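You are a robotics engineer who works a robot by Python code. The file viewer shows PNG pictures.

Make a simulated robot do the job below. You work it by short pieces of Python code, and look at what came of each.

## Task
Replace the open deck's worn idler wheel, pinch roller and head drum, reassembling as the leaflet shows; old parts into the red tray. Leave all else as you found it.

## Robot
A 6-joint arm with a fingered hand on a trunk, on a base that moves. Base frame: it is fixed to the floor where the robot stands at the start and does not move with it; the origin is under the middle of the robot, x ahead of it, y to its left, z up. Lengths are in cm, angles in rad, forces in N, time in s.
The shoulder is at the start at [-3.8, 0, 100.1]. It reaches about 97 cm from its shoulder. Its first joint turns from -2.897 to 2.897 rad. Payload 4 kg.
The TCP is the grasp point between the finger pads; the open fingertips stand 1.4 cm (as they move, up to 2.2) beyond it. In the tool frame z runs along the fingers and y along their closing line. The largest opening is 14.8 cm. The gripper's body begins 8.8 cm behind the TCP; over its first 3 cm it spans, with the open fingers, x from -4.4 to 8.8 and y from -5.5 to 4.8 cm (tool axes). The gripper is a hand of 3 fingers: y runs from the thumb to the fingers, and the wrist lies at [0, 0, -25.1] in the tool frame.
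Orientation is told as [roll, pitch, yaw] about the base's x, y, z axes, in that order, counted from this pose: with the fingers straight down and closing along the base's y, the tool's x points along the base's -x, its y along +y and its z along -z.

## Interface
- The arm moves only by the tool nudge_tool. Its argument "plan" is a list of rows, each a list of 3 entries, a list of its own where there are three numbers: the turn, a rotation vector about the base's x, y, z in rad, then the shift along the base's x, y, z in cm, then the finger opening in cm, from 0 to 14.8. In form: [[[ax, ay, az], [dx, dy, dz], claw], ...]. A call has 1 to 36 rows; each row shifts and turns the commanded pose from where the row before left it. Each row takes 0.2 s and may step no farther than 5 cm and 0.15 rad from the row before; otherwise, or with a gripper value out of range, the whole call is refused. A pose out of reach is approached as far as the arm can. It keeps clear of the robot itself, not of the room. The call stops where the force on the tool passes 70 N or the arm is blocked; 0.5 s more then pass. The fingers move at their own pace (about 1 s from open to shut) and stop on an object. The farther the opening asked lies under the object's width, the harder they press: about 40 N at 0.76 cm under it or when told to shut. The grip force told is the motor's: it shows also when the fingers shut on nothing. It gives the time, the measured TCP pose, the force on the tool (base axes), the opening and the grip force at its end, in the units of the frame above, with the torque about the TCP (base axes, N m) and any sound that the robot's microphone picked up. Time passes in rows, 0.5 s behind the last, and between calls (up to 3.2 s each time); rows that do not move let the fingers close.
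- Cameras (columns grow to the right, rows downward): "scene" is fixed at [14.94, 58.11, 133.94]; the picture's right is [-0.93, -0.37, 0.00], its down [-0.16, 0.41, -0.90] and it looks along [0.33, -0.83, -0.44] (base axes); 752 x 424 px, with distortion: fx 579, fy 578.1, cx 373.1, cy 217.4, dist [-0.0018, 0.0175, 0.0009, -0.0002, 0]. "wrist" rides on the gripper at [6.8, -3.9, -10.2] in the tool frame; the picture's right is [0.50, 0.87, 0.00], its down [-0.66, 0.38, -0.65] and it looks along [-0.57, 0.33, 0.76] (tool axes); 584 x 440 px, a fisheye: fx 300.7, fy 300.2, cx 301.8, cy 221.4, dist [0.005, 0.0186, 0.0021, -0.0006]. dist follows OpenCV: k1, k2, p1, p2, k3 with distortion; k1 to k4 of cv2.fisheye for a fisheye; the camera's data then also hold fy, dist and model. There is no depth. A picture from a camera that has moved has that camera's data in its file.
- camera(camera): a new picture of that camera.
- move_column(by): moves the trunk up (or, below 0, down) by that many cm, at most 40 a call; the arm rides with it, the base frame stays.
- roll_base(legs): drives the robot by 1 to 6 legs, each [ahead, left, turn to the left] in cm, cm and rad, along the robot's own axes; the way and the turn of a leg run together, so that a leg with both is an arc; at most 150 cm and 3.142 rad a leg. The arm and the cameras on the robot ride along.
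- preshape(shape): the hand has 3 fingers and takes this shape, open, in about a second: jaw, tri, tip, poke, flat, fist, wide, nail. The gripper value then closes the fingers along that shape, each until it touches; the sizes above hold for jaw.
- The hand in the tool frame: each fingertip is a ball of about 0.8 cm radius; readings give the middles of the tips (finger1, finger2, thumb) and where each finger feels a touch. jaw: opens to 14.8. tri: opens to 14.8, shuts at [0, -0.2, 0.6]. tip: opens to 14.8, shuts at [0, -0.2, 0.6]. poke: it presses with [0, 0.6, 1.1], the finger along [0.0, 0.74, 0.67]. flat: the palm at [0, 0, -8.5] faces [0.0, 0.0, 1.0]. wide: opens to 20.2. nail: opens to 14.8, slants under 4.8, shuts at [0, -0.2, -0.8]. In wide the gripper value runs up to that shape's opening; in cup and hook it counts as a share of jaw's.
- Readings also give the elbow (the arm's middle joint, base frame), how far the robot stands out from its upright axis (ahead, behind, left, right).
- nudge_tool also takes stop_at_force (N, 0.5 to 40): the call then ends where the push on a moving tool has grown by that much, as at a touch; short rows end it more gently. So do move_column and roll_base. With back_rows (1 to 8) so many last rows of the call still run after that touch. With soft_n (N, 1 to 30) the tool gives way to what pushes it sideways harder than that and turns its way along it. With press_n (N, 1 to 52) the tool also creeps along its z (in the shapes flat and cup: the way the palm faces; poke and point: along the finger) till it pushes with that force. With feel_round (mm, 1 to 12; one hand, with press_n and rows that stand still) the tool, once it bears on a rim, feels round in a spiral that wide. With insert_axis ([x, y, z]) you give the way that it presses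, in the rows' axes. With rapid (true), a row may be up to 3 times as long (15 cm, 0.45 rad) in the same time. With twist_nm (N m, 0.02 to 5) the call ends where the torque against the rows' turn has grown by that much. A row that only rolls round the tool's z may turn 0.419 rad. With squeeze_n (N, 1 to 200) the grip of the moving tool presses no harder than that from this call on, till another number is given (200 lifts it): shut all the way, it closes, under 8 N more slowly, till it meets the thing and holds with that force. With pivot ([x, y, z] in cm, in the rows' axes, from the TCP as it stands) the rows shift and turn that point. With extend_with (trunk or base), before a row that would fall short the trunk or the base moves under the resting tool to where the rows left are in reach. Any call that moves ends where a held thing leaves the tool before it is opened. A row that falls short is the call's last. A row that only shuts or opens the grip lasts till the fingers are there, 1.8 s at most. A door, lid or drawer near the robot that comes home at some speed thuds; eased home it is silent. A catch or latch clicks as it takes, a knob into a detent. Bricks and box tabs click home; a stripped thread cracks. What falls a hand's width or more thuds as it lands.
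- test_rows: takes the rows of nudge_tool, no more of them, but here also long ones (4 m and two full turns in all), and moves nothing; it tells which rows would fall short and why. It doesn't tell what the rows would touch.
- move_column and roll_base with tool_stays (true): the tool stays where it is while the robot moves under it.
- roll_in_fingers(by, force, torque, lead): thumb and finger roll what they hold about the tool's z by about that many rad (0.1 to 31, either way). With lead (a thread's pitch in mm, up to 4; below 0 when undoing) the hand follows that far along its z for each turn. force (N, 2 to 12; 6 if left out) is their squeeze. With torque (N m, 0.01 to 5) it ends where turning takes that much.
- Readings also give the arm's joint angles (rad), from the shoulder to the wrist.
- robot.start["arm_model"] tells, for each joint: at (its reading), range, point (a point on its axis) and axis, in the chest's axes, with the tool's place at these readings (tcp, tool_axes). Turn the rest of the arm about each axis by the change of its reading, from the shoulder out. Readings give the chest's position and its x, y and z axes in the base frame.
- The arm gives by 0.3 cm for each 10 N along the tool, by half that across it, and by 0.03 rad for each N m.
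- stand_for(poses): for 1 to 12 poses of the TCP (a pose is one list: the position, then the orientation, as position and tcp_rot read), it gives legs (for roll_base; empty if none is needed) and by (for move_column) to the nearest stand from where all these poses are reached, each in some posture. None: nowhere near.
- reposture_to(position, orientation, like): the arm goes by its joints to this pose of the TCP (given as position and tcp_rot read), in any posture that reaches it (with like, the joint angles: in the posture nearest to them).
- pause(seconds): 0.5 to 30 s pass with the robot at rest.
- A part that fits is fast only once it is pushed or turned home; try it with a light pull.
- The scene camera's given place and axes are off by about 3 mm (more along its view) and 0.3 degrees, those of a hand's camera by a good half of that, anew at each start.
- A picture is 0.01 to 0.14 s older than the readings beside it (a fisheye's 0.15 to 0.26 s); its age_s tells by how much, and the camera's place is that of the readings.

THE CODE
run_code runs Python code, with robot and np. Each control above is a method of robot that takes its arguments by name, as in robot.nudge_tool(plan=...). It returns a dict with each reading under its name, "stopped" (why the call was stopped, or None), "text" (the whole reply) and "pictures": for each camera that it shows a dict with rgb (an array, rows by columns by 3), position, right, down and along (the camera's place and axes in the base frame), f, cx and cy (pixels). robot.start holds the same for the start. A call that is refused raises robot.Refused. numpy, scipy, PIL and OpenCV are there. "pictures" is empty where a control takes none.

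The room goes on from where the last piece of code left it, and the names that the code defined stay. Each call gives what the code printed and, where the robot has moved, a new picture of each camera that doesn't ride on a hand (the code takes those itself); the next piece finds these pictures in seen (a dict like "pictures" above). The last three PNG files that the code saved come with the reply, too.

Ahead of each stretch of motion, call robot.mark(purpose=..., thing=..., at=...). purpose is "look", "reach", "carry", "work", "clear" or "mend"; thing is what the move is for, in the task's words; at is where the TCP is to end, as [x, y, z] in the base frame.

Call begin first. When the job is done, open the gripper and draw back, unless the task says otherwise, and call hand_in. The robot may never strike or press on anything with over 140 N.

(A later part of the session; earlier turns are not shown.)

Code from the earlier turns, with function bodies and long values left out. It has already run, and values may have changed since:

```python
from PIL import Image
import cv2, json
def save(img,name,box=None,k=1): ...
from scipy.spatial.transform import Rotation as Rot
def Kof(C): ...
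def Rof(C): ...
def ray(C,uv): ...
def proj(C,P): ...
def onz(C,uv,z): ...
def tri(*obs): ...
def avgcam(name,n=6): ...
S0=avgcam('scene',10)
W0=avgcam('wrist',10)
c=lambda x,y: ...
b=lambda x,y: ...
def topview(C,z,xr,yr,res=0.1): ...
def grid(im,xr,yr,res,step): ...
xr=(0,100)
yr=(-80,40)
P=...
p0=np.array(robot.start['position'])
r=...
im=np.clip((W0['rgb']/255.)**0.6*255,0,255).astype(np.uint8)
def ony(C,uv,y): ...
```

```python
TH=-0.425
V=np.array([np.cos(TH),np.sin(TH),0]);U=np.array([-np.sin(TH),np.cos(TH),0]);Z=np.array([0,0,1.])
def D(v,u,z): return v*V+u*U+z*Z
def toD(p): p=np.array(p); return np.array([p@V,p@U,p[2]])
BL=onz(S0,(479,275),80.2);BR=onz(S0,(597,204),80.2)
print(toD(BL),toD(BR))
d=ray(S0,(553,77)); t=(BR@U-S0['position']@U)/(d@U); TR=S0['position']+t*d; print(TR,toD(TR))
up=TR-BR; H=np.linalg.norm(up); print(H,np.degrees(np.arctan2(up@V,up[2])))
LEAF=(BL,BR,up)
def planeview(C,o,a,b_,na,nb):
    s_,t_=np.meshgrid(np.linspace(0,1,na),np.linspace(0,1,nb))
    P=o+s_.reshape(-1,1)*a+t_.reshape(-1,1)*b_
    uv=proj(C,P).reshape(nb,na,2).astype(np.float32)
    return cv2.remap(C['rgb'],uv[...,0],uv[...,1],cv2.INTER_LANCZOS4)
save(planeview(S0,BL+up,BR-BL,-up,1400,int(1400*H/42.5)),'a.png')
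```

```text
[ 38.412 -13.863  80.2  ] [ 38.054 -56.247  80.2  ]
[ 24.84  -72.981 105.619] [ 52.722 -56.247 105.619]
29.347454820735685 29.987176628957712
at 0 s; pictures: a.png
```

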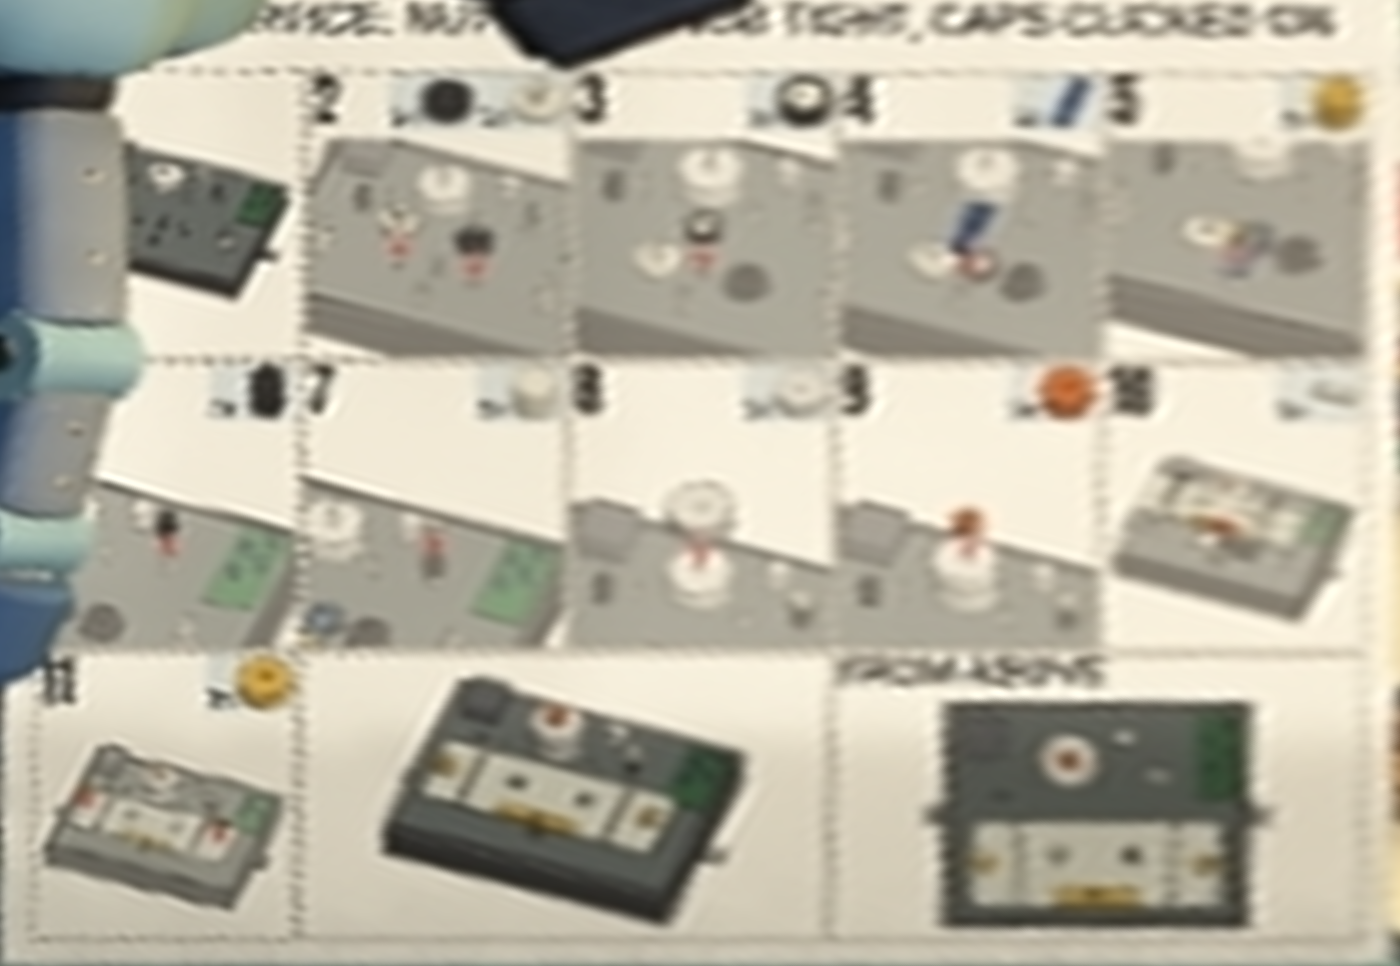

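```python
from scipy.optimize import least_squares
AM=robot.start['arm_model']
q0=np.array(AM['at']);PT=np.array(AM['point']);AX=np.array(AM['axis']);RG=np.array(AM['range'])
T0=np.eye(4);T0[:3,:3]=np.array(AM['tool_axes']).T;T0[:3,3]=AM['tcp']
def fk(q):
    T=np.eye(4)
    for i in range(7):
        if i==2: continue
        R=Rot.from_rotvec(AX[i]/np.linalg.norm(AX[i])*(q[i]-q0[i])).as_matrix()
        M=np.eye(4);M[:3,:3]=R;M[:3,3]=PT[i]-R@PT[i];T=T@M
    return T@T0
R0=np.diag([-1.,1,-1])
def Rtool(rpy): return Rot.from_euler('xyz',rpy).as_matrix()@R0
CH=np.eye(4);CH[:3,:3]=np.array(robot.start['chest axes']).T;CH[:3,3]=robot.start['chest position']
def ik(p,yaw,stand,qi=None):
    B=np.eye(4);B[:3,:3]=Rot.from_euler('z',stand[2]).as_matrix();B[:2,3]=stand[:2]
    Rt=Rtool([0,0,yaw]); idx=[0,1,3,4,5,6]
    def f(x):
        q=np.zeros(7);q[idx]=x;T=B@CH@fk(q)
        return np.r_[T[:3,3]-p,30*Rot.from_matrix(T[:3,:3]@Rt.T).as_rotvec()]
    x0=(q0 if qi is None else qi)[idx].copy()
    if qi is None: x0[5]=np.clip(-1.616-(yaw-stand[2]),-2.9,2.9)
    r=least_squares(f,x0,bounds=(RG[idx,0],RG[idx,1])); return r.x,np.linalg.norm(r.fun)
pts={'nutL':(42.4,25.4,91),'nutR':(42.3,-1.5,91),'cap':(38.5,12,87),'capup':(38.5,12,97),'idlerN':(75,32.6,82),'idlerNup':(73,31,92),'drumN':(73.6,24.7,82.5),'tray':(69,-24,84),'trayup':(68,-22,94),'park':(45,45,82)}
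for vr,ur in [(15,10),(17,10),(19,10)]:
    st=np.r_[D(vr,ur,0)[:2],TH]; print(vr,ur,st)
    for k,p in pts.items():
        x,e=ik(D(*p),TH-1.0,st); print('  ',k,x,round(e,2))
```

```text
15 10 [17.789  2.926 -0.425]
   nutL [-0.511 -0.088  2.242 -0.132  0.819  0.022] 0.0
   nutR [ 0.4   -0.135  2.289  0.106  0.808 -1.037] 0.0
   cap [-0.08  -0.2    2.506 -0.026  0.639 -0.471] 0.0
   capup [-0.087 -0.399  2.344 -0.02   1.    -0.474] 0.0
   idlerN [-0.353  0.845  0.913 -0.073  1.2   -0.197] 0.0
   idlerNup [-0.351  0.67   0.959 -0.07   1.327 -0.209] 0.0
   drumN [-0.241  0.71   1.155 -0.053  1.086 -0.31 ] 0.0
   tray [ 0.555  0.818  0.94   0.11   1.217 -1.156] 0.0
   trayup [ 0.553  0.676  0.921  0.105  1.377 -1.135] 0.0
   park [-0.834  0.408  1.864 -0.215  0.748  0.412] 0.0
17 10 [19.611  2.101 -0.425]
   nutL [-0.543 -0.128  2.294 -0.14   0.811  0.06 ] 0.0
   nutR [ 0.427 -0.179  2.343  0.113  0.801 -1.069] 0.0
   cap [-0.087 -0.249  2.561 -0.029  0.633 -0.462] 0.0
   capup [-0.096 -0.456  2.392 -0.022  1.009 -0.465] 0.0
   idlerN [-0.364  0.777  1.05  -0.077  1.131 -0.18 ] 0.0
   idlerNup [-0.362  0.602  1.087 -0.073  1.268 -0.193] 0.0
   drumN [-0.249  0.654  1.266 -0.056  1.031 -0.298] 0.0
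   tray [ 0.572  0.758  1.062  0.116  1.157 -1.18 ] 0.0
   trayup [ 0.57   0.612  1.044  0.109  1.321 -1.159] 0.0
   park [-0.865  0.386  1.914 -0.227  0.726  0.456] 0.0
19 10 [21.433  1.276 -0.425]
   nutL [-0.579 -0.168  2.344 -0.149  0.804  0.103] 0.0
   nutR [ 0.458 -0.223  2.394  0.121  0.797 -1.106] 0.0
   cap [-0.095 -0.272  2.566 -0.029  0.678 -0.454] 1.32
   capup [-0.106 -0.515  2.438 -0.024  1.023 -0.455] 0.0
   idlerN [-0.376  0.718  1.169 -0.082  1.072 -0.163] 0.0
   idlerNup [-0.375  0.542  1.199 -0.077  1.217 -0.176] 0.0
   drumN [-0.257  0.602  1.368 -0.06   0.981 -0.285] 0.0
   tray [ 0.589  0.705  1.169  0.122  1.106 -1.206] 0.0
   trayup [ 0.588  0.555  1.15   0.114  1.274 -1.184] 0.0
   park [-0.899  0.365  1.962 -0.239  0.705  0.502] 0.0
at 0 s; pictures: none, as the robot has not moved
```

```python
print('leg?',toD(onz(W0,(383,150),0)),toD(onz(W0,(383,150),77)),'corner',toD(onz(W0,b(918,592),80)),toD(onz(W0,b(905,632),80)))
tgt=D(14.5,10,0)[:2]-np.array([-0.13,-0.18]); th=TH+0.004
al=Rot.from_euler('z',-th/2+0.004).as_matrix()[:2,:2]@tgt/np.sinc(th/2/np.pi); print(al)
leg=toD(onz(W0,(383,150),0))
if leg[1]>55:
    robot.mark(purpose='reach',thing="the deck's left nut",at=[49.0,5.7,91.0])
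    r=robot.roll_base(legs=[[float(al[0]),float(al[1]),th]]); print(r['text'])
    W1=avgcam('wrist',6); save(W1['rgb'],'a.png',None,2)
```

```text
leg? [32.882 75.632  0.   ] [29.356 30.07  77.   ] corner [29.23  72.964 80.   ] [32.932 81.747 80.   ]
[16.48   7.005]
t: 1.9
position: [48.38, -12.07, 106.02]
tcp_rot: [0.0, 0.001, -0.424]
ft_force: [0.2, 1.4, -0.7]
ft_torque: [-0.01, 0.04, 0.02]
grip_width: 14.79
grasp_force: 0.0
shape: jaw
fingertips: [[7.1, 4.05, 0.57], [-7.12, 4.15, 0.61], [-0.07, -8.13, 0.59]]
joint angles: [0.044, -0.188, 0.0, 1.854, 0.009, 1.279, -1.616]
elbow: [18.04, 3.47, 137.57]
trunk travel left (down, up): [-15.0, 16.7]
robot x, y, heading: [17.32, 3.29, -0.422]
stands out: [42.8, 31.6, 35.6, 26.0]
chest position: [11.21, 6.16, 100.68]
chest axes: [[0.8934, -0.4041, -0.1962], [0.412, 0.9112, -0.0001], [0.1788, -0.0807, 0.9806]]
at 2 s; pictures: scene, a.png
```

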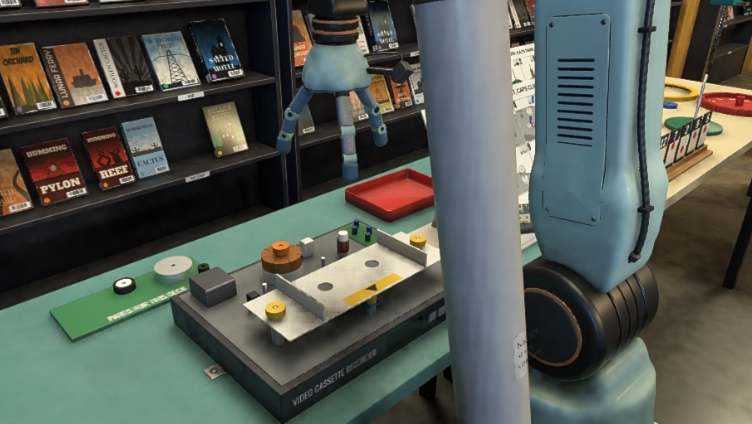

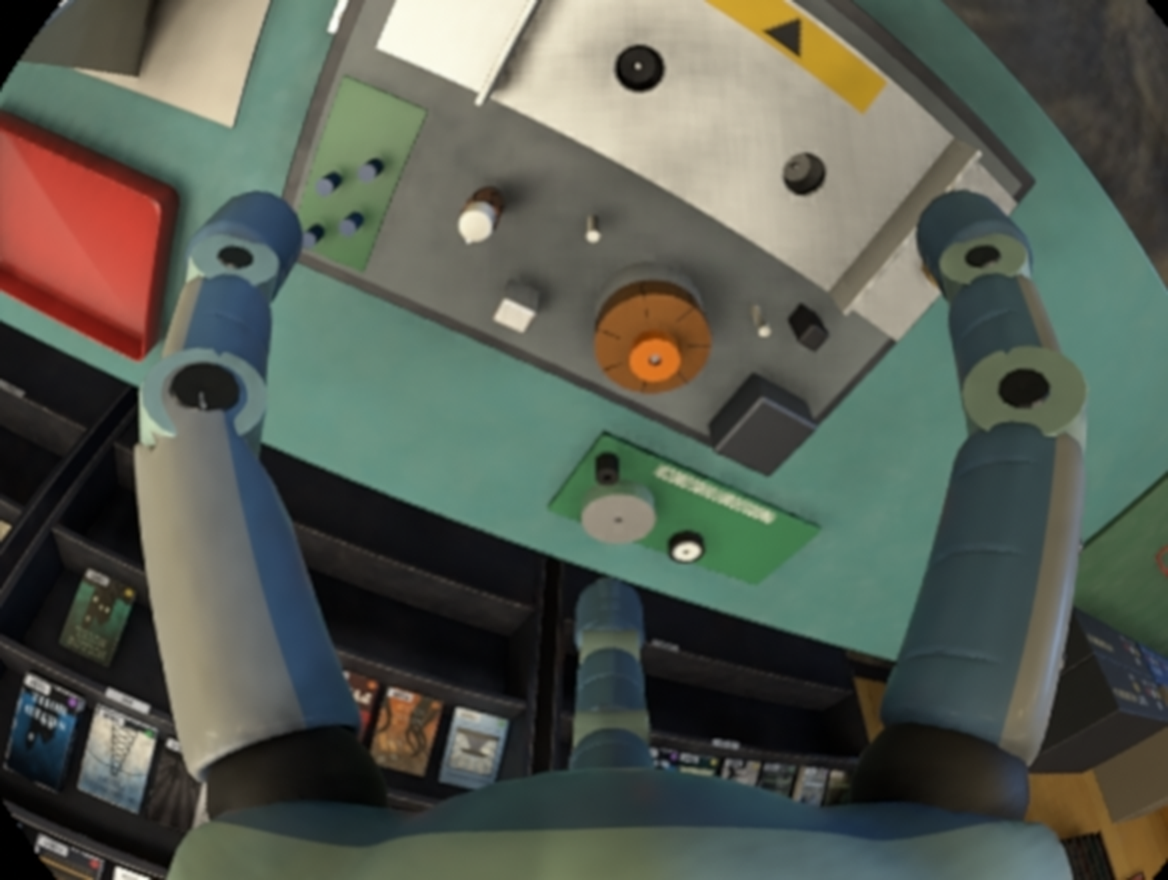

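```python
def crops(items,name,half=20,k=10,cols=4,gamma=1):
    tiles=[]
    for it in items:
        C,uv=it[0],it[1]; lab=it[2] if len(it)>2 else ''
        u0,v0=int(round(uv[0])),int(round(uv[1]))
        n=2*half*k
        gx,gy=np.meshgrid(u0-half+np.arange(n)/k,v0-half+np.arange(n)/k)
        t=cv2.remap(C['rgb'],gx.astype(np.float32),gy.astype(np.float32),cv2.INTER_CUBIC)
        if gamma!=1: t=np.clip((t/255.)**gamma*255,0,255).astype(np.uint8)
        t=np.ascontiguousarray(t)
        st=5 if half<=25 else 10
        for a in range(-(-(u0-half)//st)*st,u0+half,st):
            x=int((a-u0+half)*k); cv2.line(t,(x,0),(x,6),(255,0,255),1)
            if a%(2*st)==0: cv2.putText(t,str(a),(x-12,18),0,0.38,(255,0,255))
        for a in range(-(-(v0-half)//st)*st,v0+half,st):
            y=int((a-v0+half)*k); cv2.line(t,(0,y),(6,y),(255,0,255),1)
            if a%(2*st)==0: cv2.putText(t,str(a),(8,y+4),0,0.38,(255,0,255))
        if len(it)>3:
            for p in it[3]:
                cv2.circle(t,(int(round((p[0]-u0+half)*k)),int(round((p[1]-v0+half)*k))),1,(0,255,255),-1)
        cv2.putText(t,lab,(30,n-6),0,0.5,(0,255,255)); tiles.append(t)
    while len(tiles)%cols: tiles.append(np.zeros_like(tiles[0]))
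    Image.fromarray(np.vstack([np.hstack(tiles[i:i+cols]) for i in range(0,len(tiles),cols)])).save(name)
G={'nutL':[49.07,5.7,90.8],'nutR':[37.98,-18.8,90.8],'knob':[56.49,-8.55,91],'holeL':[46.28,-2.92,89.4],'holeR':[42.56,-11.03,89.45],'ndrum':[77.3,-7.8,83.2],'nidler':[81.8,-1.2,82.3],'wcap':tri((S0,(343,233)),(W1,b(474,226)))[0]}
print(G['wcap'])
for C,n in ((S0,'a.png'),(W0,'b.png'),(W1,'c.png')):
    crops([(C,proj(C,p)[0],k_) for k_,p in G.items()],n,half=18,k=10)
```

```text
[ 50.454 -17.934  89.631]
at 2 s; pictures: a.png, b.png, c.png
```

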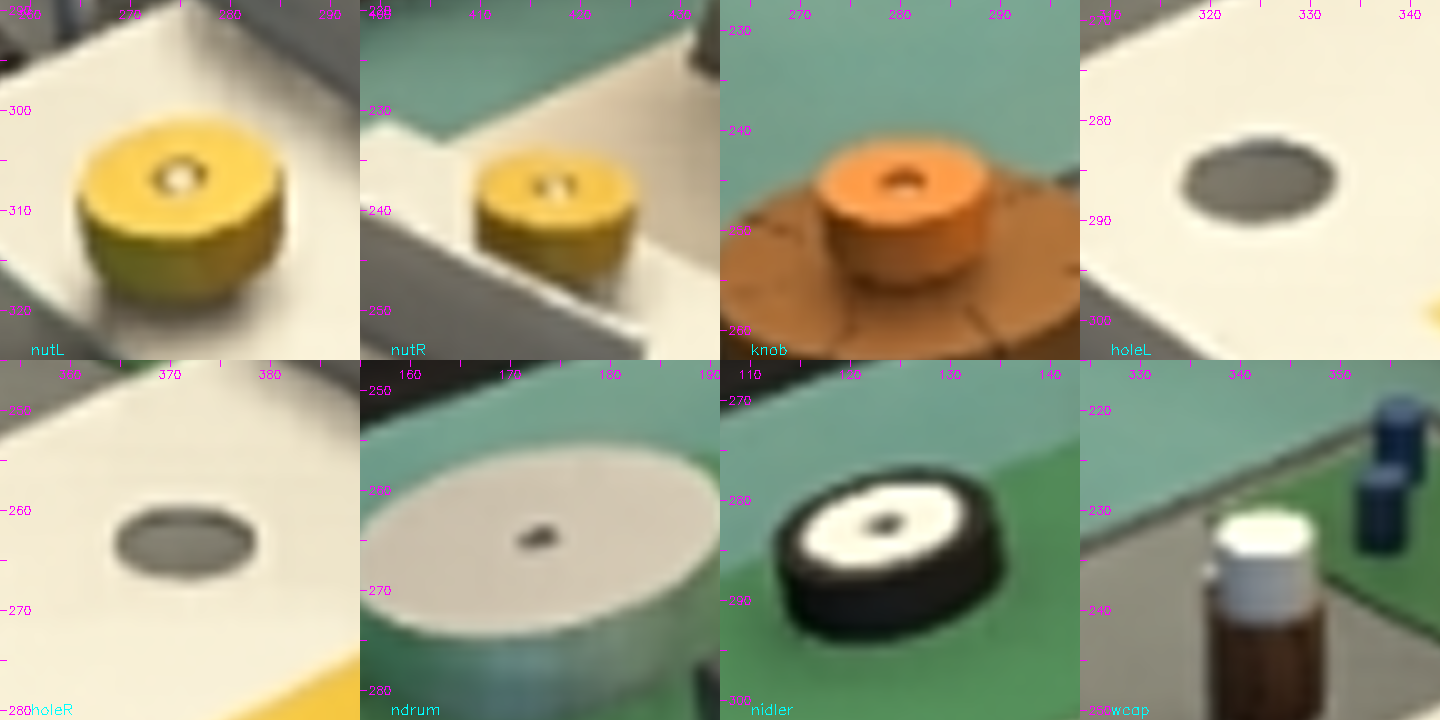

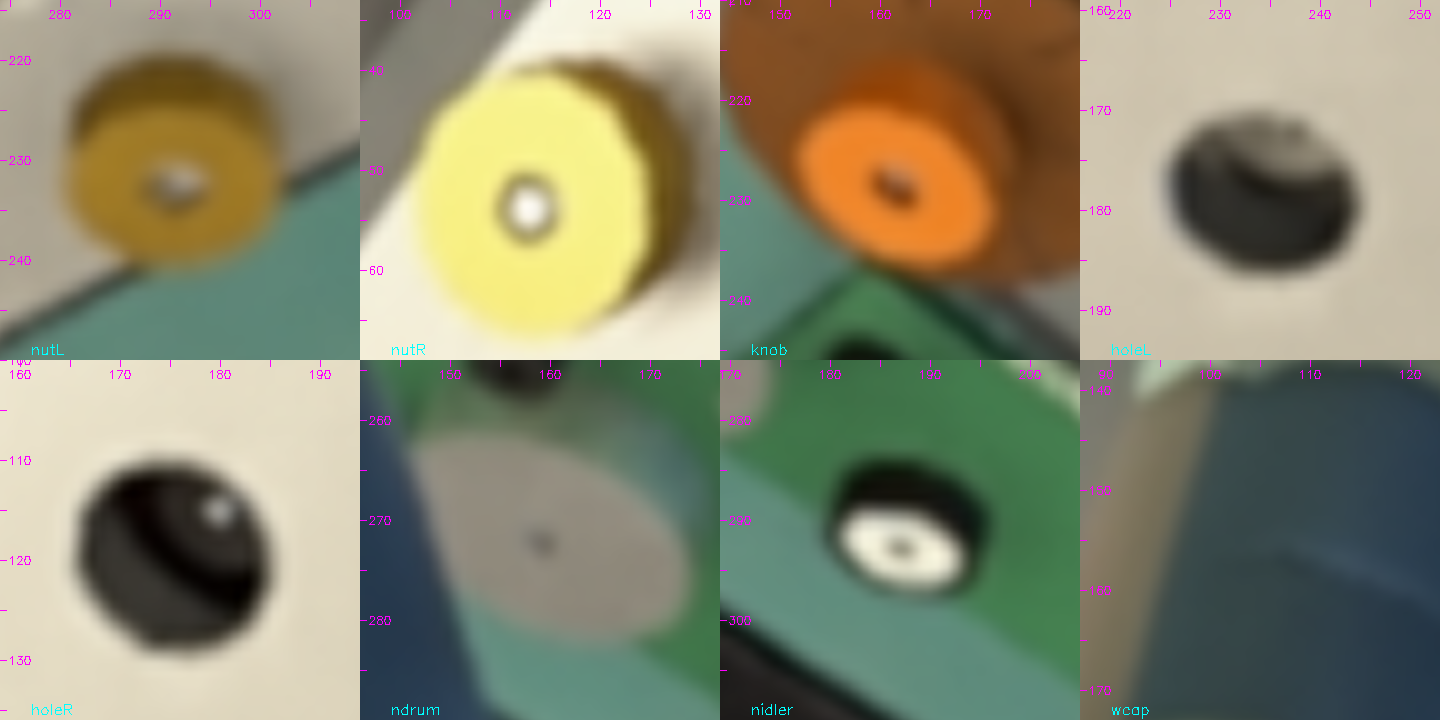

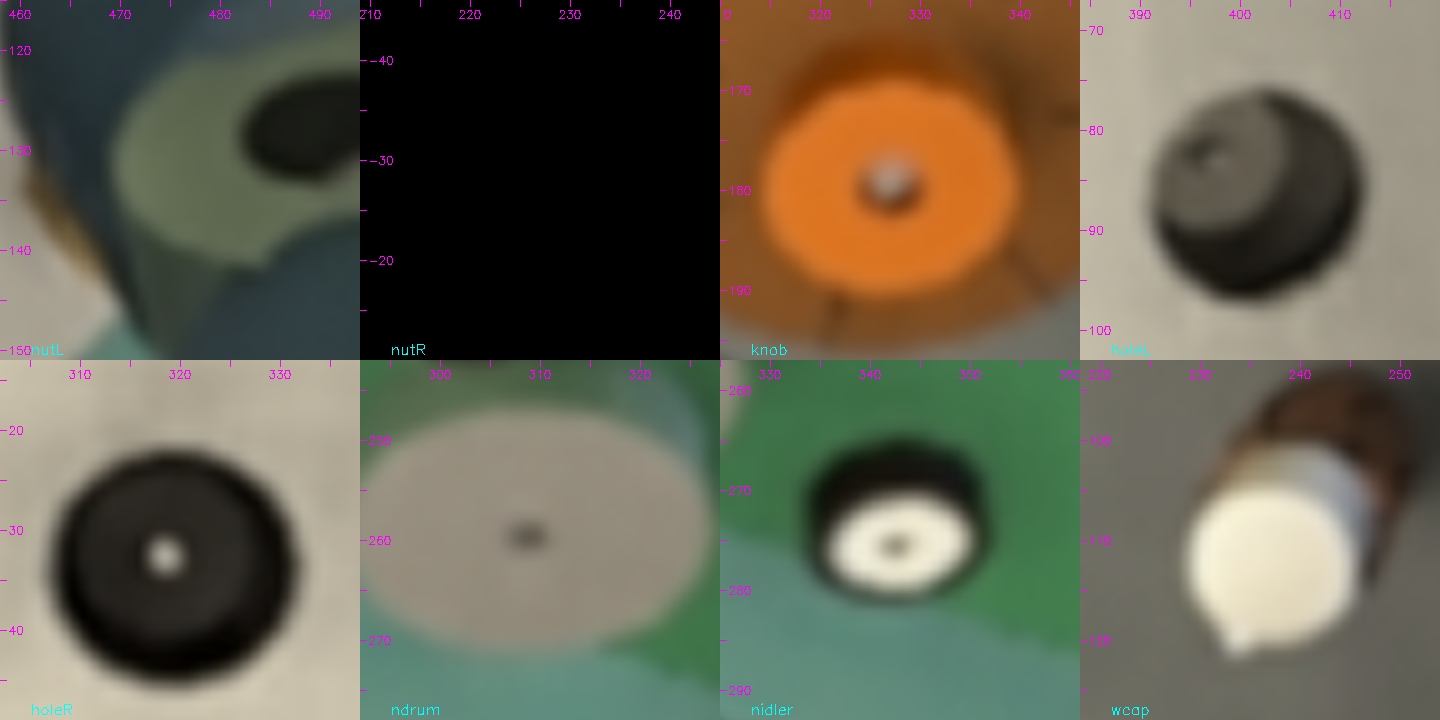

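```python
CAMS={'S0':S0,'W0':W0,'W1':W1}
OBS={'S0':dict(nutL=(275.0,306.8),nutR=(417.6,237.9),knob=(280.4,245.2),holeL=(324.9,286.2),holeR=(371.6,263.3),ndrum=(172.7,264.8),nidler=(123.5,282.4),wcap=(342.4,232.4)),
'W0':dict(nutL=(291.4,232.7),nutR=(112.7,53.8),knob=(161.5,228.5),holeL=(234.2,178.6),holeR=(175.4,119.6),ndrum=(159.2,272.4),nidler=(187.1,292.8)),
'W1':dict(knob=(327.0,179.6),holeL=(401.7,86.5),holeR=(319.5,33.8),ndrum=(308.7,259.6),nidler=(342.7,275.4),wcap=(237.1,112.7))}
CAL={'s':np.zeros(6),'w':np.zeros(6)}
def corr(C,x=None,e=None):
    if x is None: x=CAL['w' if C['model']=='fisheye' else 's']
    R=Rof(C); C2=dict(C); C2['position']=C['position']+R.T@x[:3]
    R2=Rot.from_rotvec(x[3:]).as_matrix()@R
    if e is not None:
        C2['position']=C2['position']+e[:3]; R2=R2@Rot.from_rotvec(e[3:]).as_matrix().T
    C2['right'],C2['down'],C2['along']=R2; return C2
FIX={}
def ba(show=True):
    global PTS,EXT
    names=sorted({k for o in OBS.values() for k in o}); names=[n for n in names if sum(n in o for o in OBS.values())>=2]
    wc=[c_ for c_ in OBS if CAMS[c_]['model']=='fisheye']
    X0=[tri(*[(CAMS[c_],o[n]) for c_,o in OBS.items() if n in o])[0] for n in names]
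    def f(x,pr=False):
        res=[x[:3]/0.3,x[3:6]/0.005,x[6:9]/0.17,x[9:12]/0.003]
        E=x[12:12+6*len(wc)].reshape(-1,6); X=x[12+6*len(wc):].reshape(-1,3)
        for c_,o in OBS.items():
            if c_ in wc:
                e=E[wc.index(c_)]; s_=3 if c_=='W0' else 1
                res+= [e[:3]/(0.04*s_),e[3:]/(0.0015*s_)]; C=corr(CAMS[c_],x[6:12],e)
            else: C=corr(CAMS[c_],x[:6])
            ks=[k for k in o if k in names]
            d=proj(C,X[[names.index(k) for k in ks]])-np.array([o[k] for k in ks]); res.append(d.ravel()/0.35)
            if pr: print(c_,'max res',np.abs(d).max().round(2),ks[np.abs(d).max(1).argmax()])
        for k,(p,sg) in FIX.items():
            if k in names: res.append((X[names.index(k)]-p)/sg)
        return np.concatenate(res)
    r=least_squares(f,np.r_[np.zeros(12+6*len(wc)),np.ravel(X0)],x_scale='jac')
    CAL['s']=r.x[:6];CAL['w']=r.x[6:12]
    EXT={c_:r.x[12+6*i:18+6*i] for i,c_ in enumerate(wc)}
    PTS=dict(zip(names,r.x[12+6*len(wc):].reshape(-1,3)))
    if show:
        f(r.x,True); print(CAL,EXT.get('W0'))
        for k,p in PTS.items(): print(k,p,toD(p))
ba()
def rectD(C,z,vr,ur,res=0.025,gamma=1,step=2):
    vs=np.arange(vr[1],vr[0],-res); us=np.arange(ur[1],ur[0],-res)
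    A,B=np.meshgrid(vs,us,indexing='ij'); P=A.reshape(-1,1)*V+B.reshape(-1,1)*U+z*Z
    uv=proj(C,P).reshape(len(vs),len(us),2).astype(np.float32)
    im=cv2.remap(C['rgb'],uv[...,0],uv[...,1],cv2.INTER_CUBIC)
    if gamma!=1: im=np.clip((im/255.)**gamma*255,0,255).astype(np.uint8)
    return grid(im,vr,ur,res,step)
save(rectD(corr(W0,e=EXT['W0']),89.4,(34,60),(-6,30)),'a.png')
save(rectD(corr(W1),89.4,(34,60),(-6,30)),'b.png')
save(rectD(corr(S0),89.4,(34,60),(-6,30)),'c.png')
```

```text
S0 max res 0.12 nutR
W0 max res 0.15 ndrum
W1 max res 0.13 holeL
{'s': array([-0.094,  0.079,  0.091,  0.001,  0.004,  0.006]), 'w': array([ 0.033,  0.029, -0.023,  0.002,  0.   , -0.002])} [-0.045  0.035 -0.022  0.002  0.002 -0.002]
holeL [46.574 -2.745 89.122] [43.563 16.702 89.122]
holeR [ 42.873 -10.977  89.103] [43.585  7.677 89.103]
knob [56.962 -8.531 90.519] [55.412 15.715 90.519]
ndrum [78.124 -7.84  82.563] [74.407 25.07  82.563]
nidler [82.588 -1.056 81.967] [75.676 33.091 81.967]
nutL [49.36   5.929 90.559] [42.525 25.754 90.559]
nutR [ 38.29  -18.857  90.438] [42.659 -1.392 90.438]
wcap [ 50.844 -17.871  89.372] [53.69   4.683 89.372]
at 2 s; pictures: a.png, b.png, c.png
```

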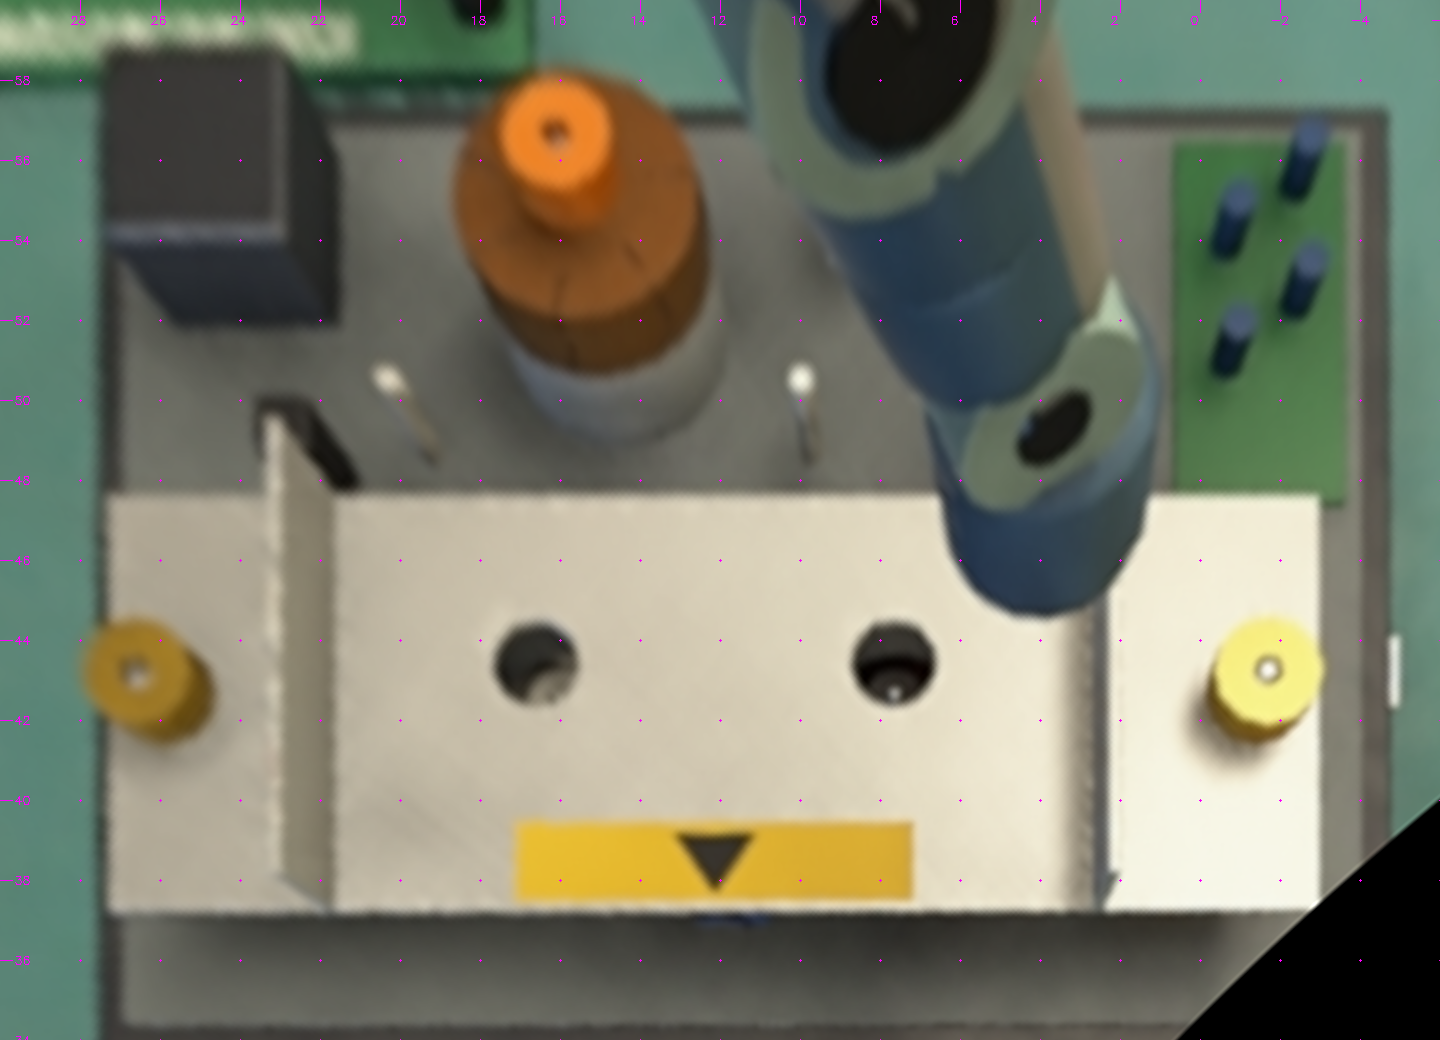

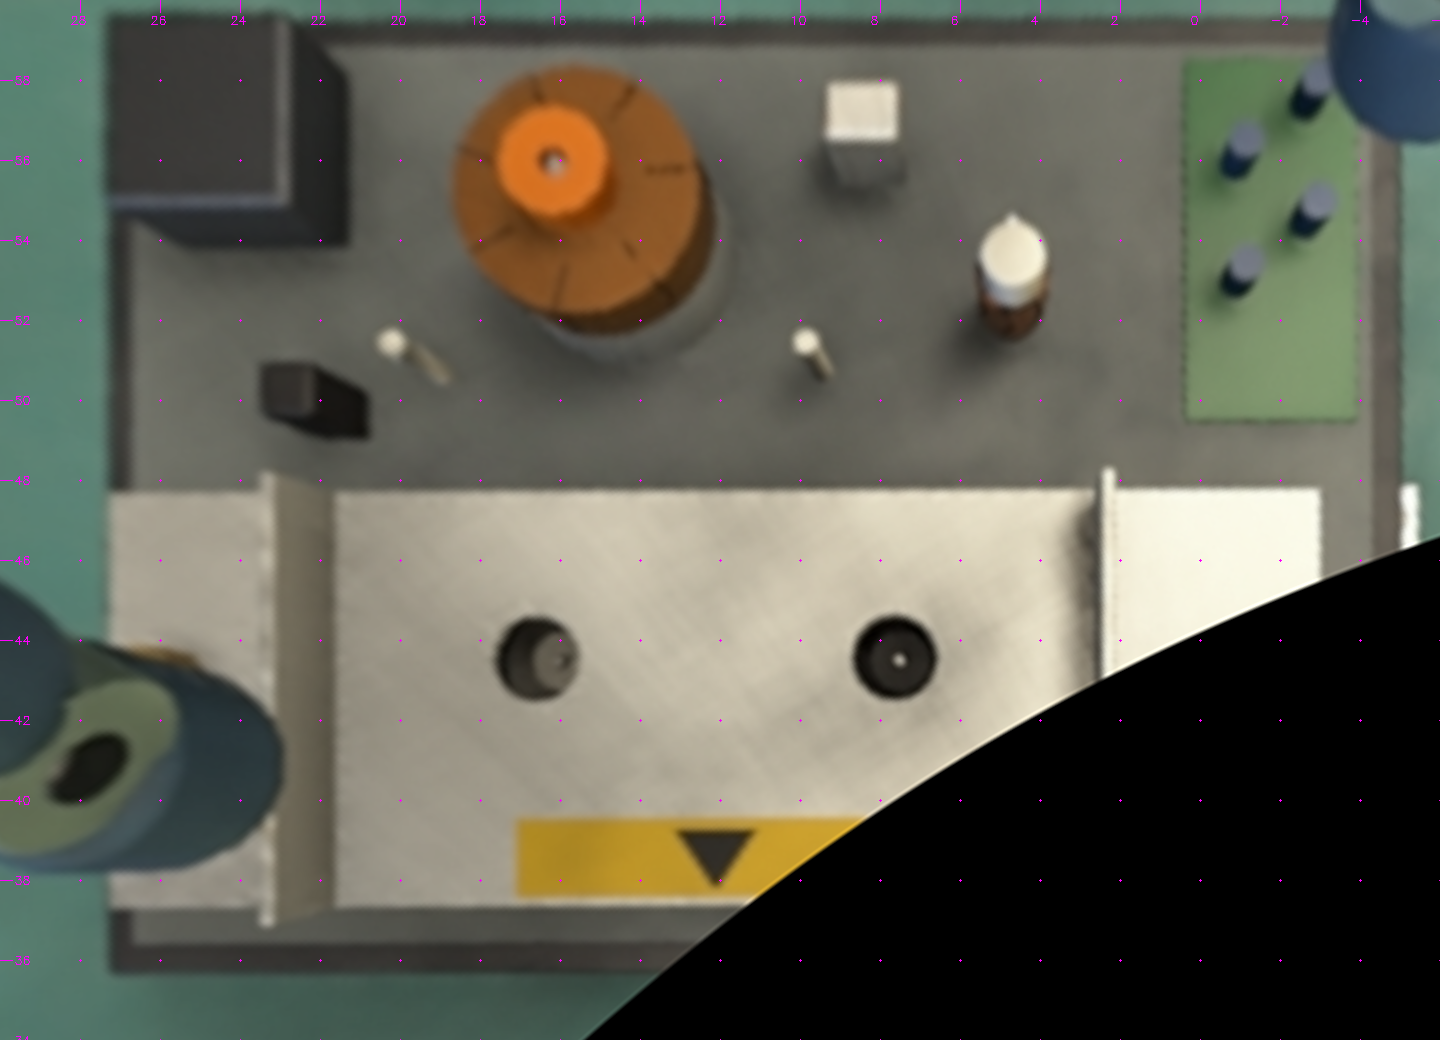

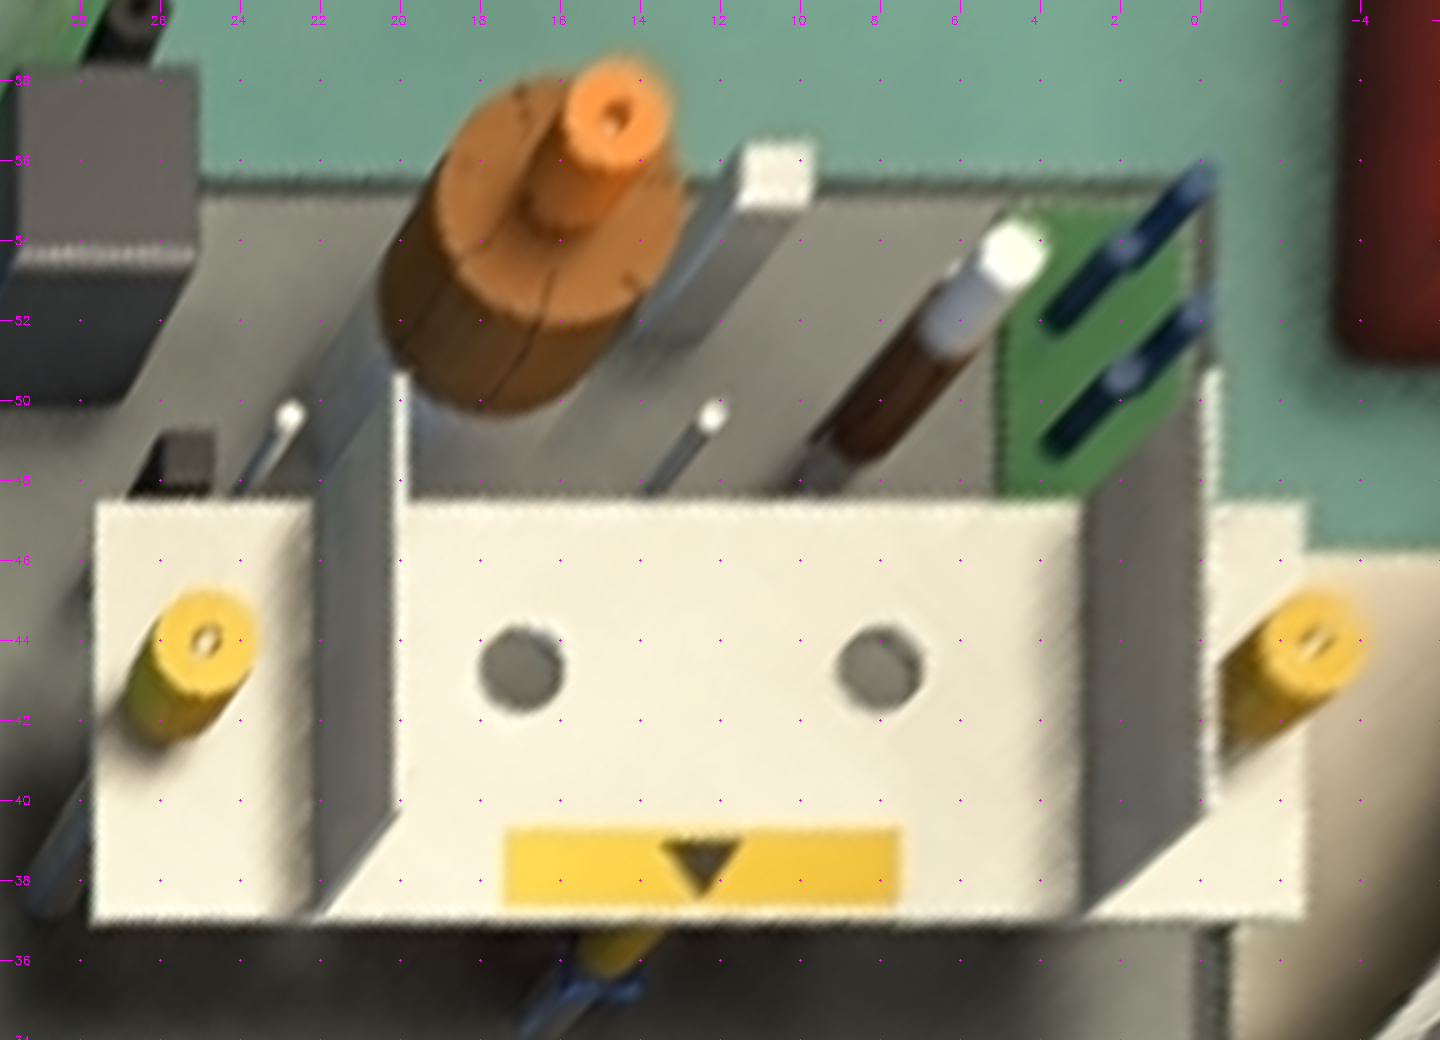

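```python
from scipy.interpolate import PchipInterpolator
ST={'r':r}
LOG=[]
def upd(r,pr=True):
    ST['r']=r; LOG.append({k:v for k,v in r.items() if k!='pictures'})
    if pr:
        extra=[l for l in r['text'].split('\n') if not l.startswith(('t:','position','tcp_rot','ft_','grip_w','grasp_f','shape','fingertips:','joint a','elbow','trunk t','robot x','stands','chest'))]
        f=np.array(r['ft_force']); 
        print('t',r['t'],'D',toD(r['position']).round(2),'rot',np.array(r['tcp_rot'])-[0,0,TH],'F',toD(f).round(1),'T',toD(r['ft_torque']).round(2),'w',r['grip_width'],'g',r['grasp_force'],'tips',r['fingertips'],'stop',r['stopped'],extra)
    return r
def pos(): return toD(ST['r']['position'])
def Rcur(): return Rot.from_euler('xyz',ST['r']['tcp_rot'])
def phi(): return ST['r']['tcp_rot'][2]-TH
def plan(wps,ph=None,claw=None,claw0=None,step=3.5,wstep=0.13,rc=2.5,turn=(0,1),grip=(0,1),tilt=(0,0),nmin=2):
    pts=[pos()]+[np.array(w,float) for w in wps]
    path=[pts[0]]
    for i in range(1,len(pts)-1):
        a,b_,c_=pts[i-1],pts[i],pts[i+1]
        la,lc=np.linalg.norm(a-b_),np.linalg.norm(c_-b_)
        p0=b_+(a-b_)/la*min(rc,la*0.45);p1=b_+(c_-b_)/lc*min(rc,lc*0.45)
        for t in np.linspace(0,1,12): path.append((1-t)**2*p0+2*t*(1-t)*b_+t*t*p1)
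    path.append(pts[-1]); path=np.array(path)
    s=np.r_[0,np.cumsum(np.linalg.norm(np.diff(path,axis=0),axis=1)+1e-9)];L=s[-1]
    if ph is None: ph=phi()
    Rt=Rot.from_euler('xyz',[tilt[0],tilt[1],ph+TH]); rv=(Rt*Rcur().inv()).as_rotvec()
    if claw is None: claw=ST['claw']
    if claw0 is None: claw0=ST.get('claw',claw)
    n=max(nmin,int(np.ceil(L/step)))
    while True:
        v=np.minimum(1,np.minimum(np.arange(1,n+1),np.arange(n,0,-1))/2.6); e=np.r_[0,np.cumsum(v)]/v.sum()
        ft=np.clip((e-turn[0])/(turn[1]-turn[0]),0,1)
        if np.diff(e).max()*L<=step and np.diff(ft).max()*np.linalg.norm(rv)<=wstep: break
        n+=1
    Pp=np.c_[[np.interp(e*L,s,path[:,k]) for k in range(3)]].T
    fg=np.clip((e-grip[0])/(grip[1]-grip[0]),0,1)
    rows=[[[float(x) for x in rv*(ft[i+1]-ft[i])],[float(x) for x in D(*(Pp[i+1]-Pp[i]))],float(claw0+(claw-claw0)*fg[i+1])] for i in range(n)]
    return rows
def run(rows,pr=True,**kw):
    while len(rows)>36:
        r=upd(robot.nudge_tool(plan=rows[:36],**kw),pr); rows=rows[36:]
        if r['stopped']: return r
    r=upd(robot.nudge_tool(plan=rows,**kw),pr); ST['claw']=rows[-1][2]; return r
def go(wps,ph=None,claw=None,kw={},**k): return run(plan(wps,ph,claw,**k),**kw)
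def row(dv=0,du=0,dz=0,claw=None,rz=0): return [[0,0,float(rz)],[float(x) for x in D(dv,du,dz)],float(ST['claw'] if claw is None else claw)]
def mark(p,t,d): robot.mark(purpose=p,thing=t,at=[round(float(x),1) for x in D(*d)])
def wcam(name=None,n=5):
    C=avgcam('wrist',n); C['r']=ST['r']
    if name: CAMS[name]=C
    return C
ST['claw']=14.8
mark('reach',"left nut of the carriage plate",(42.53,25.75,90.7))
upd(robot.preshape(shape='tip'))
go([(42.53,25.75,98),(42.53,25.75,94.5)],-1.047,4.2,turn=(0,0.9),grip=(0,0.8))
W2=wcam('W2'); save(W2['rgb'],'a.png',None,2)
print(ST['r']['joint angles'])
```

```text
t 2.8 D [ 49.08   8.95 106.03] rot [ 0.     0.001 -0.001] F [-0.   0.3 -0.2] T [ 0.   -0.01  0.02] w 14.79 g 0.0 tips [[7.1, 4.05, 0.57], [-7.12, 4.15, 0.61], [-0.07, -8.13, 0.59]] stop None []
t 5.5 D [42.36 25.63 94.59] rot [-0.001 -0.003 -1.041] F [ 0.6 -0.5 -0.5] T [-0.02 -0.02 -0.02] w 4.14 g 0.0 tips [[2.27, 1.32, 0.52], [-2.36, 1.25, 0.47], [0.05, -2.85, 0.51]] stop None ["joints allow a turn about the tool's z of: [2.967, -2.967]"]
[-0.517, -0.133, 0.0, 2.173, -0.124, 0.934, 0.054]
at 5 s; pictures: scene, a.png
```

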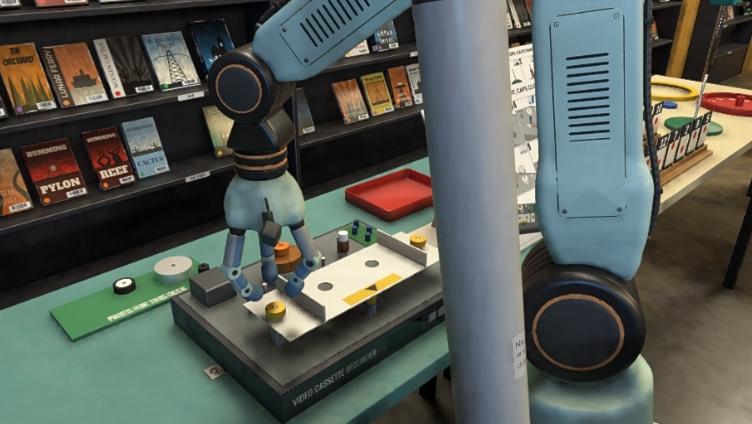

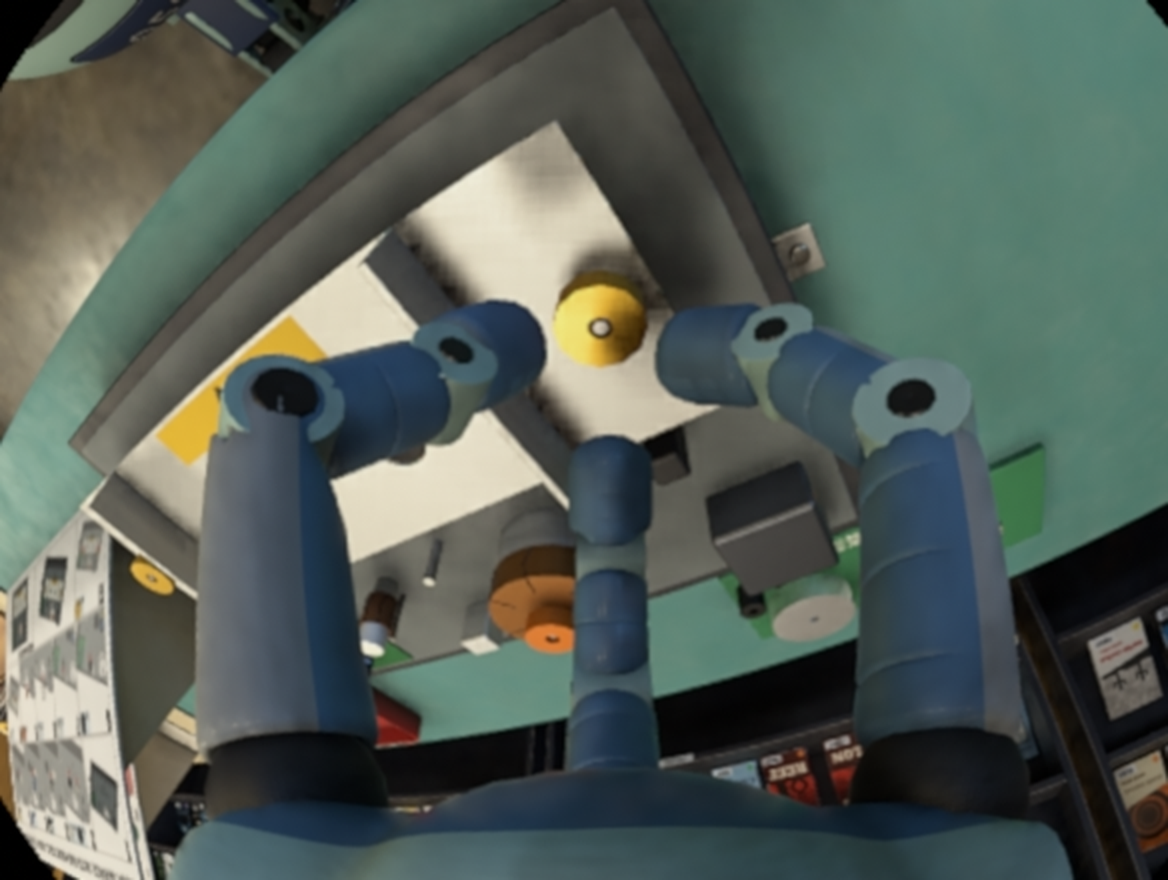

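```python
S=avgcam('scene',6); save(S['rgb'],'b.png',(200,170,350,350),6)
crops([(W2,proj(corr(W2),PTS[k])[0],k,proj(corr(W2),PTS[k])) for k in ('nutL','knob','nutR','wcap','ndrum')],'a.png',half=25,k=8,cols=3)
for k in ('nutL','knob','nutR','wcap','ndrum'): print(k,proj(corr(W2),PTS[k]))
print(W2['position'],ST['r']['position'])
```

```text
nutL [[303.587 158.523]]
knob [[277.695 318.048]]
nutR [[ 75.549 287.654]]
wcap [[185.89  323.136]]
ndrum [[408.773 308.532]]
[ 44.67  12.2  104.66] [49.16, 5.88, 94.59]
at 5 s; pictures: b.png, a.png
```

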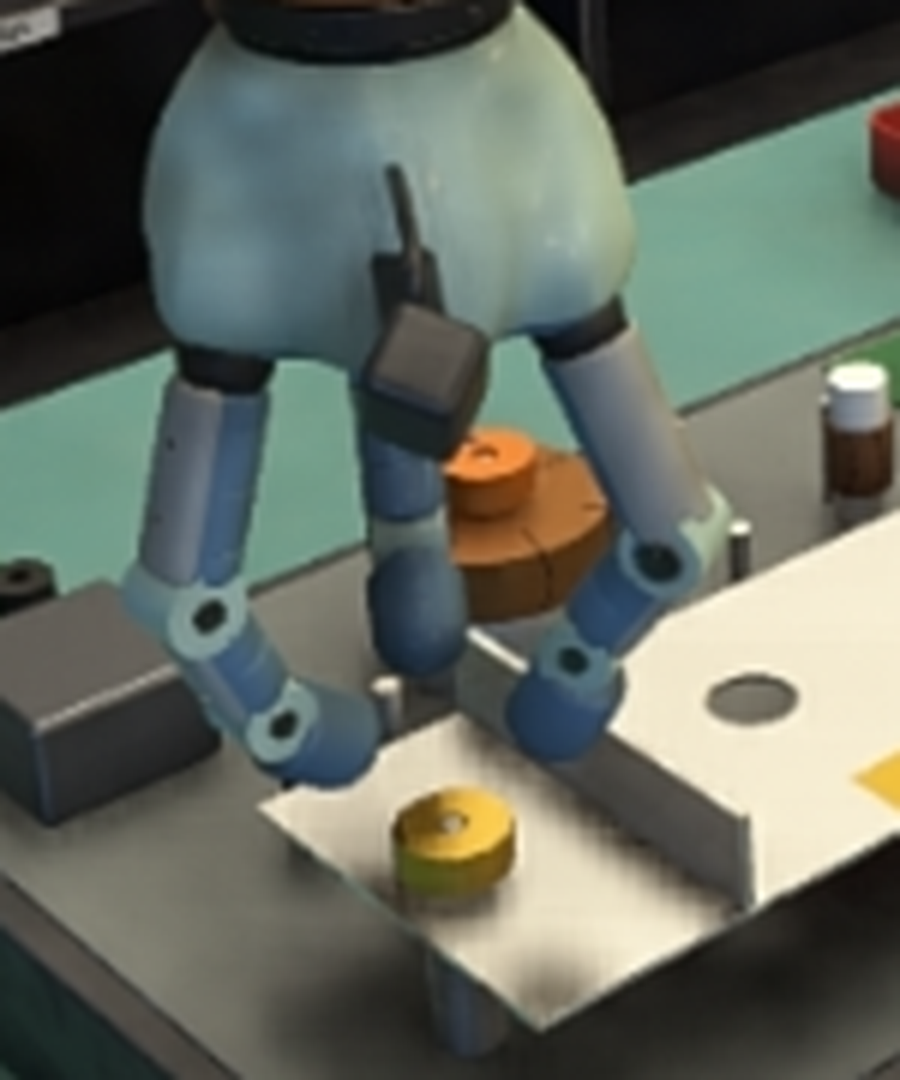

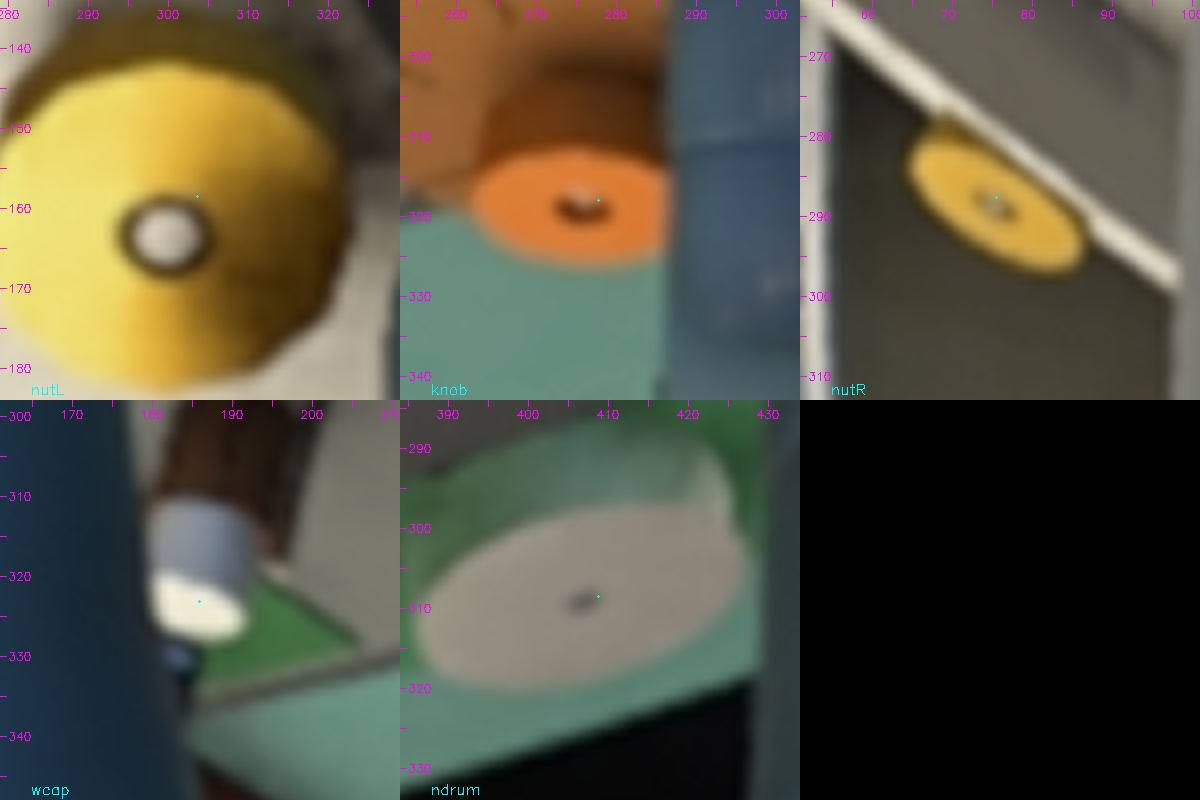

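```python
OBS['W2']=dict(nutL=(299.8,163.6),knob=(275.7,318.9),nutR=(75.3,288.5),wcap=(185.3,323.7),ndrum=(406.8,309.2))
ba(); print(EXT)
```

```text
S0 max res 0.18 wcap
W0 max res 0.17 nutL
W1 max res 0.16 holeL
W2 max res 0.13 nutL
{'s': array([ 0.039, -0.044,  0.252,  0.002,  0.003,  0.006]), 'w': array([-0.036, -0.152, -0.163,  0.002,  0.002, -0.002])} [-0.039  0.041 -0.065  0.004  0.003 -0.003]
holeL [46.365 -2.92  89.147] [43.444 16.456 89.147]
holeR [ 42.658 -11.127  89.128] [43.451  7.452 89.128]
knob [56.733 -8.704 90.519] [55.275 15.462 90.519]
ndrum [77.876 -8.053 82.558] [74.269 24.774 82.558]
nidler [82.346 -1.282 81.972] [75.549 32.785 81.972]
nutL [49.177  5.707 90.586] [42.449 25.475 90.586]
nutR [ 38.056 -18.951  90.483] [42.484 -1.573 90.483]
wcap [ 50.63  -18.029  89.366] [53.56   4.45  89.366]
{'W0': array([-0.039,  0.041, -0.065,  0.004,  0.003, -0.003]), 'W1': array([ 0.004, -0.016, -0.003, -0.001, -0.   , -0.001]), 'W2': array([-0.001,  0.016,  0.012, -0.   , -0.   ,  0.   ])}
at 5 s; pictures: none, as the robot has not moved
```

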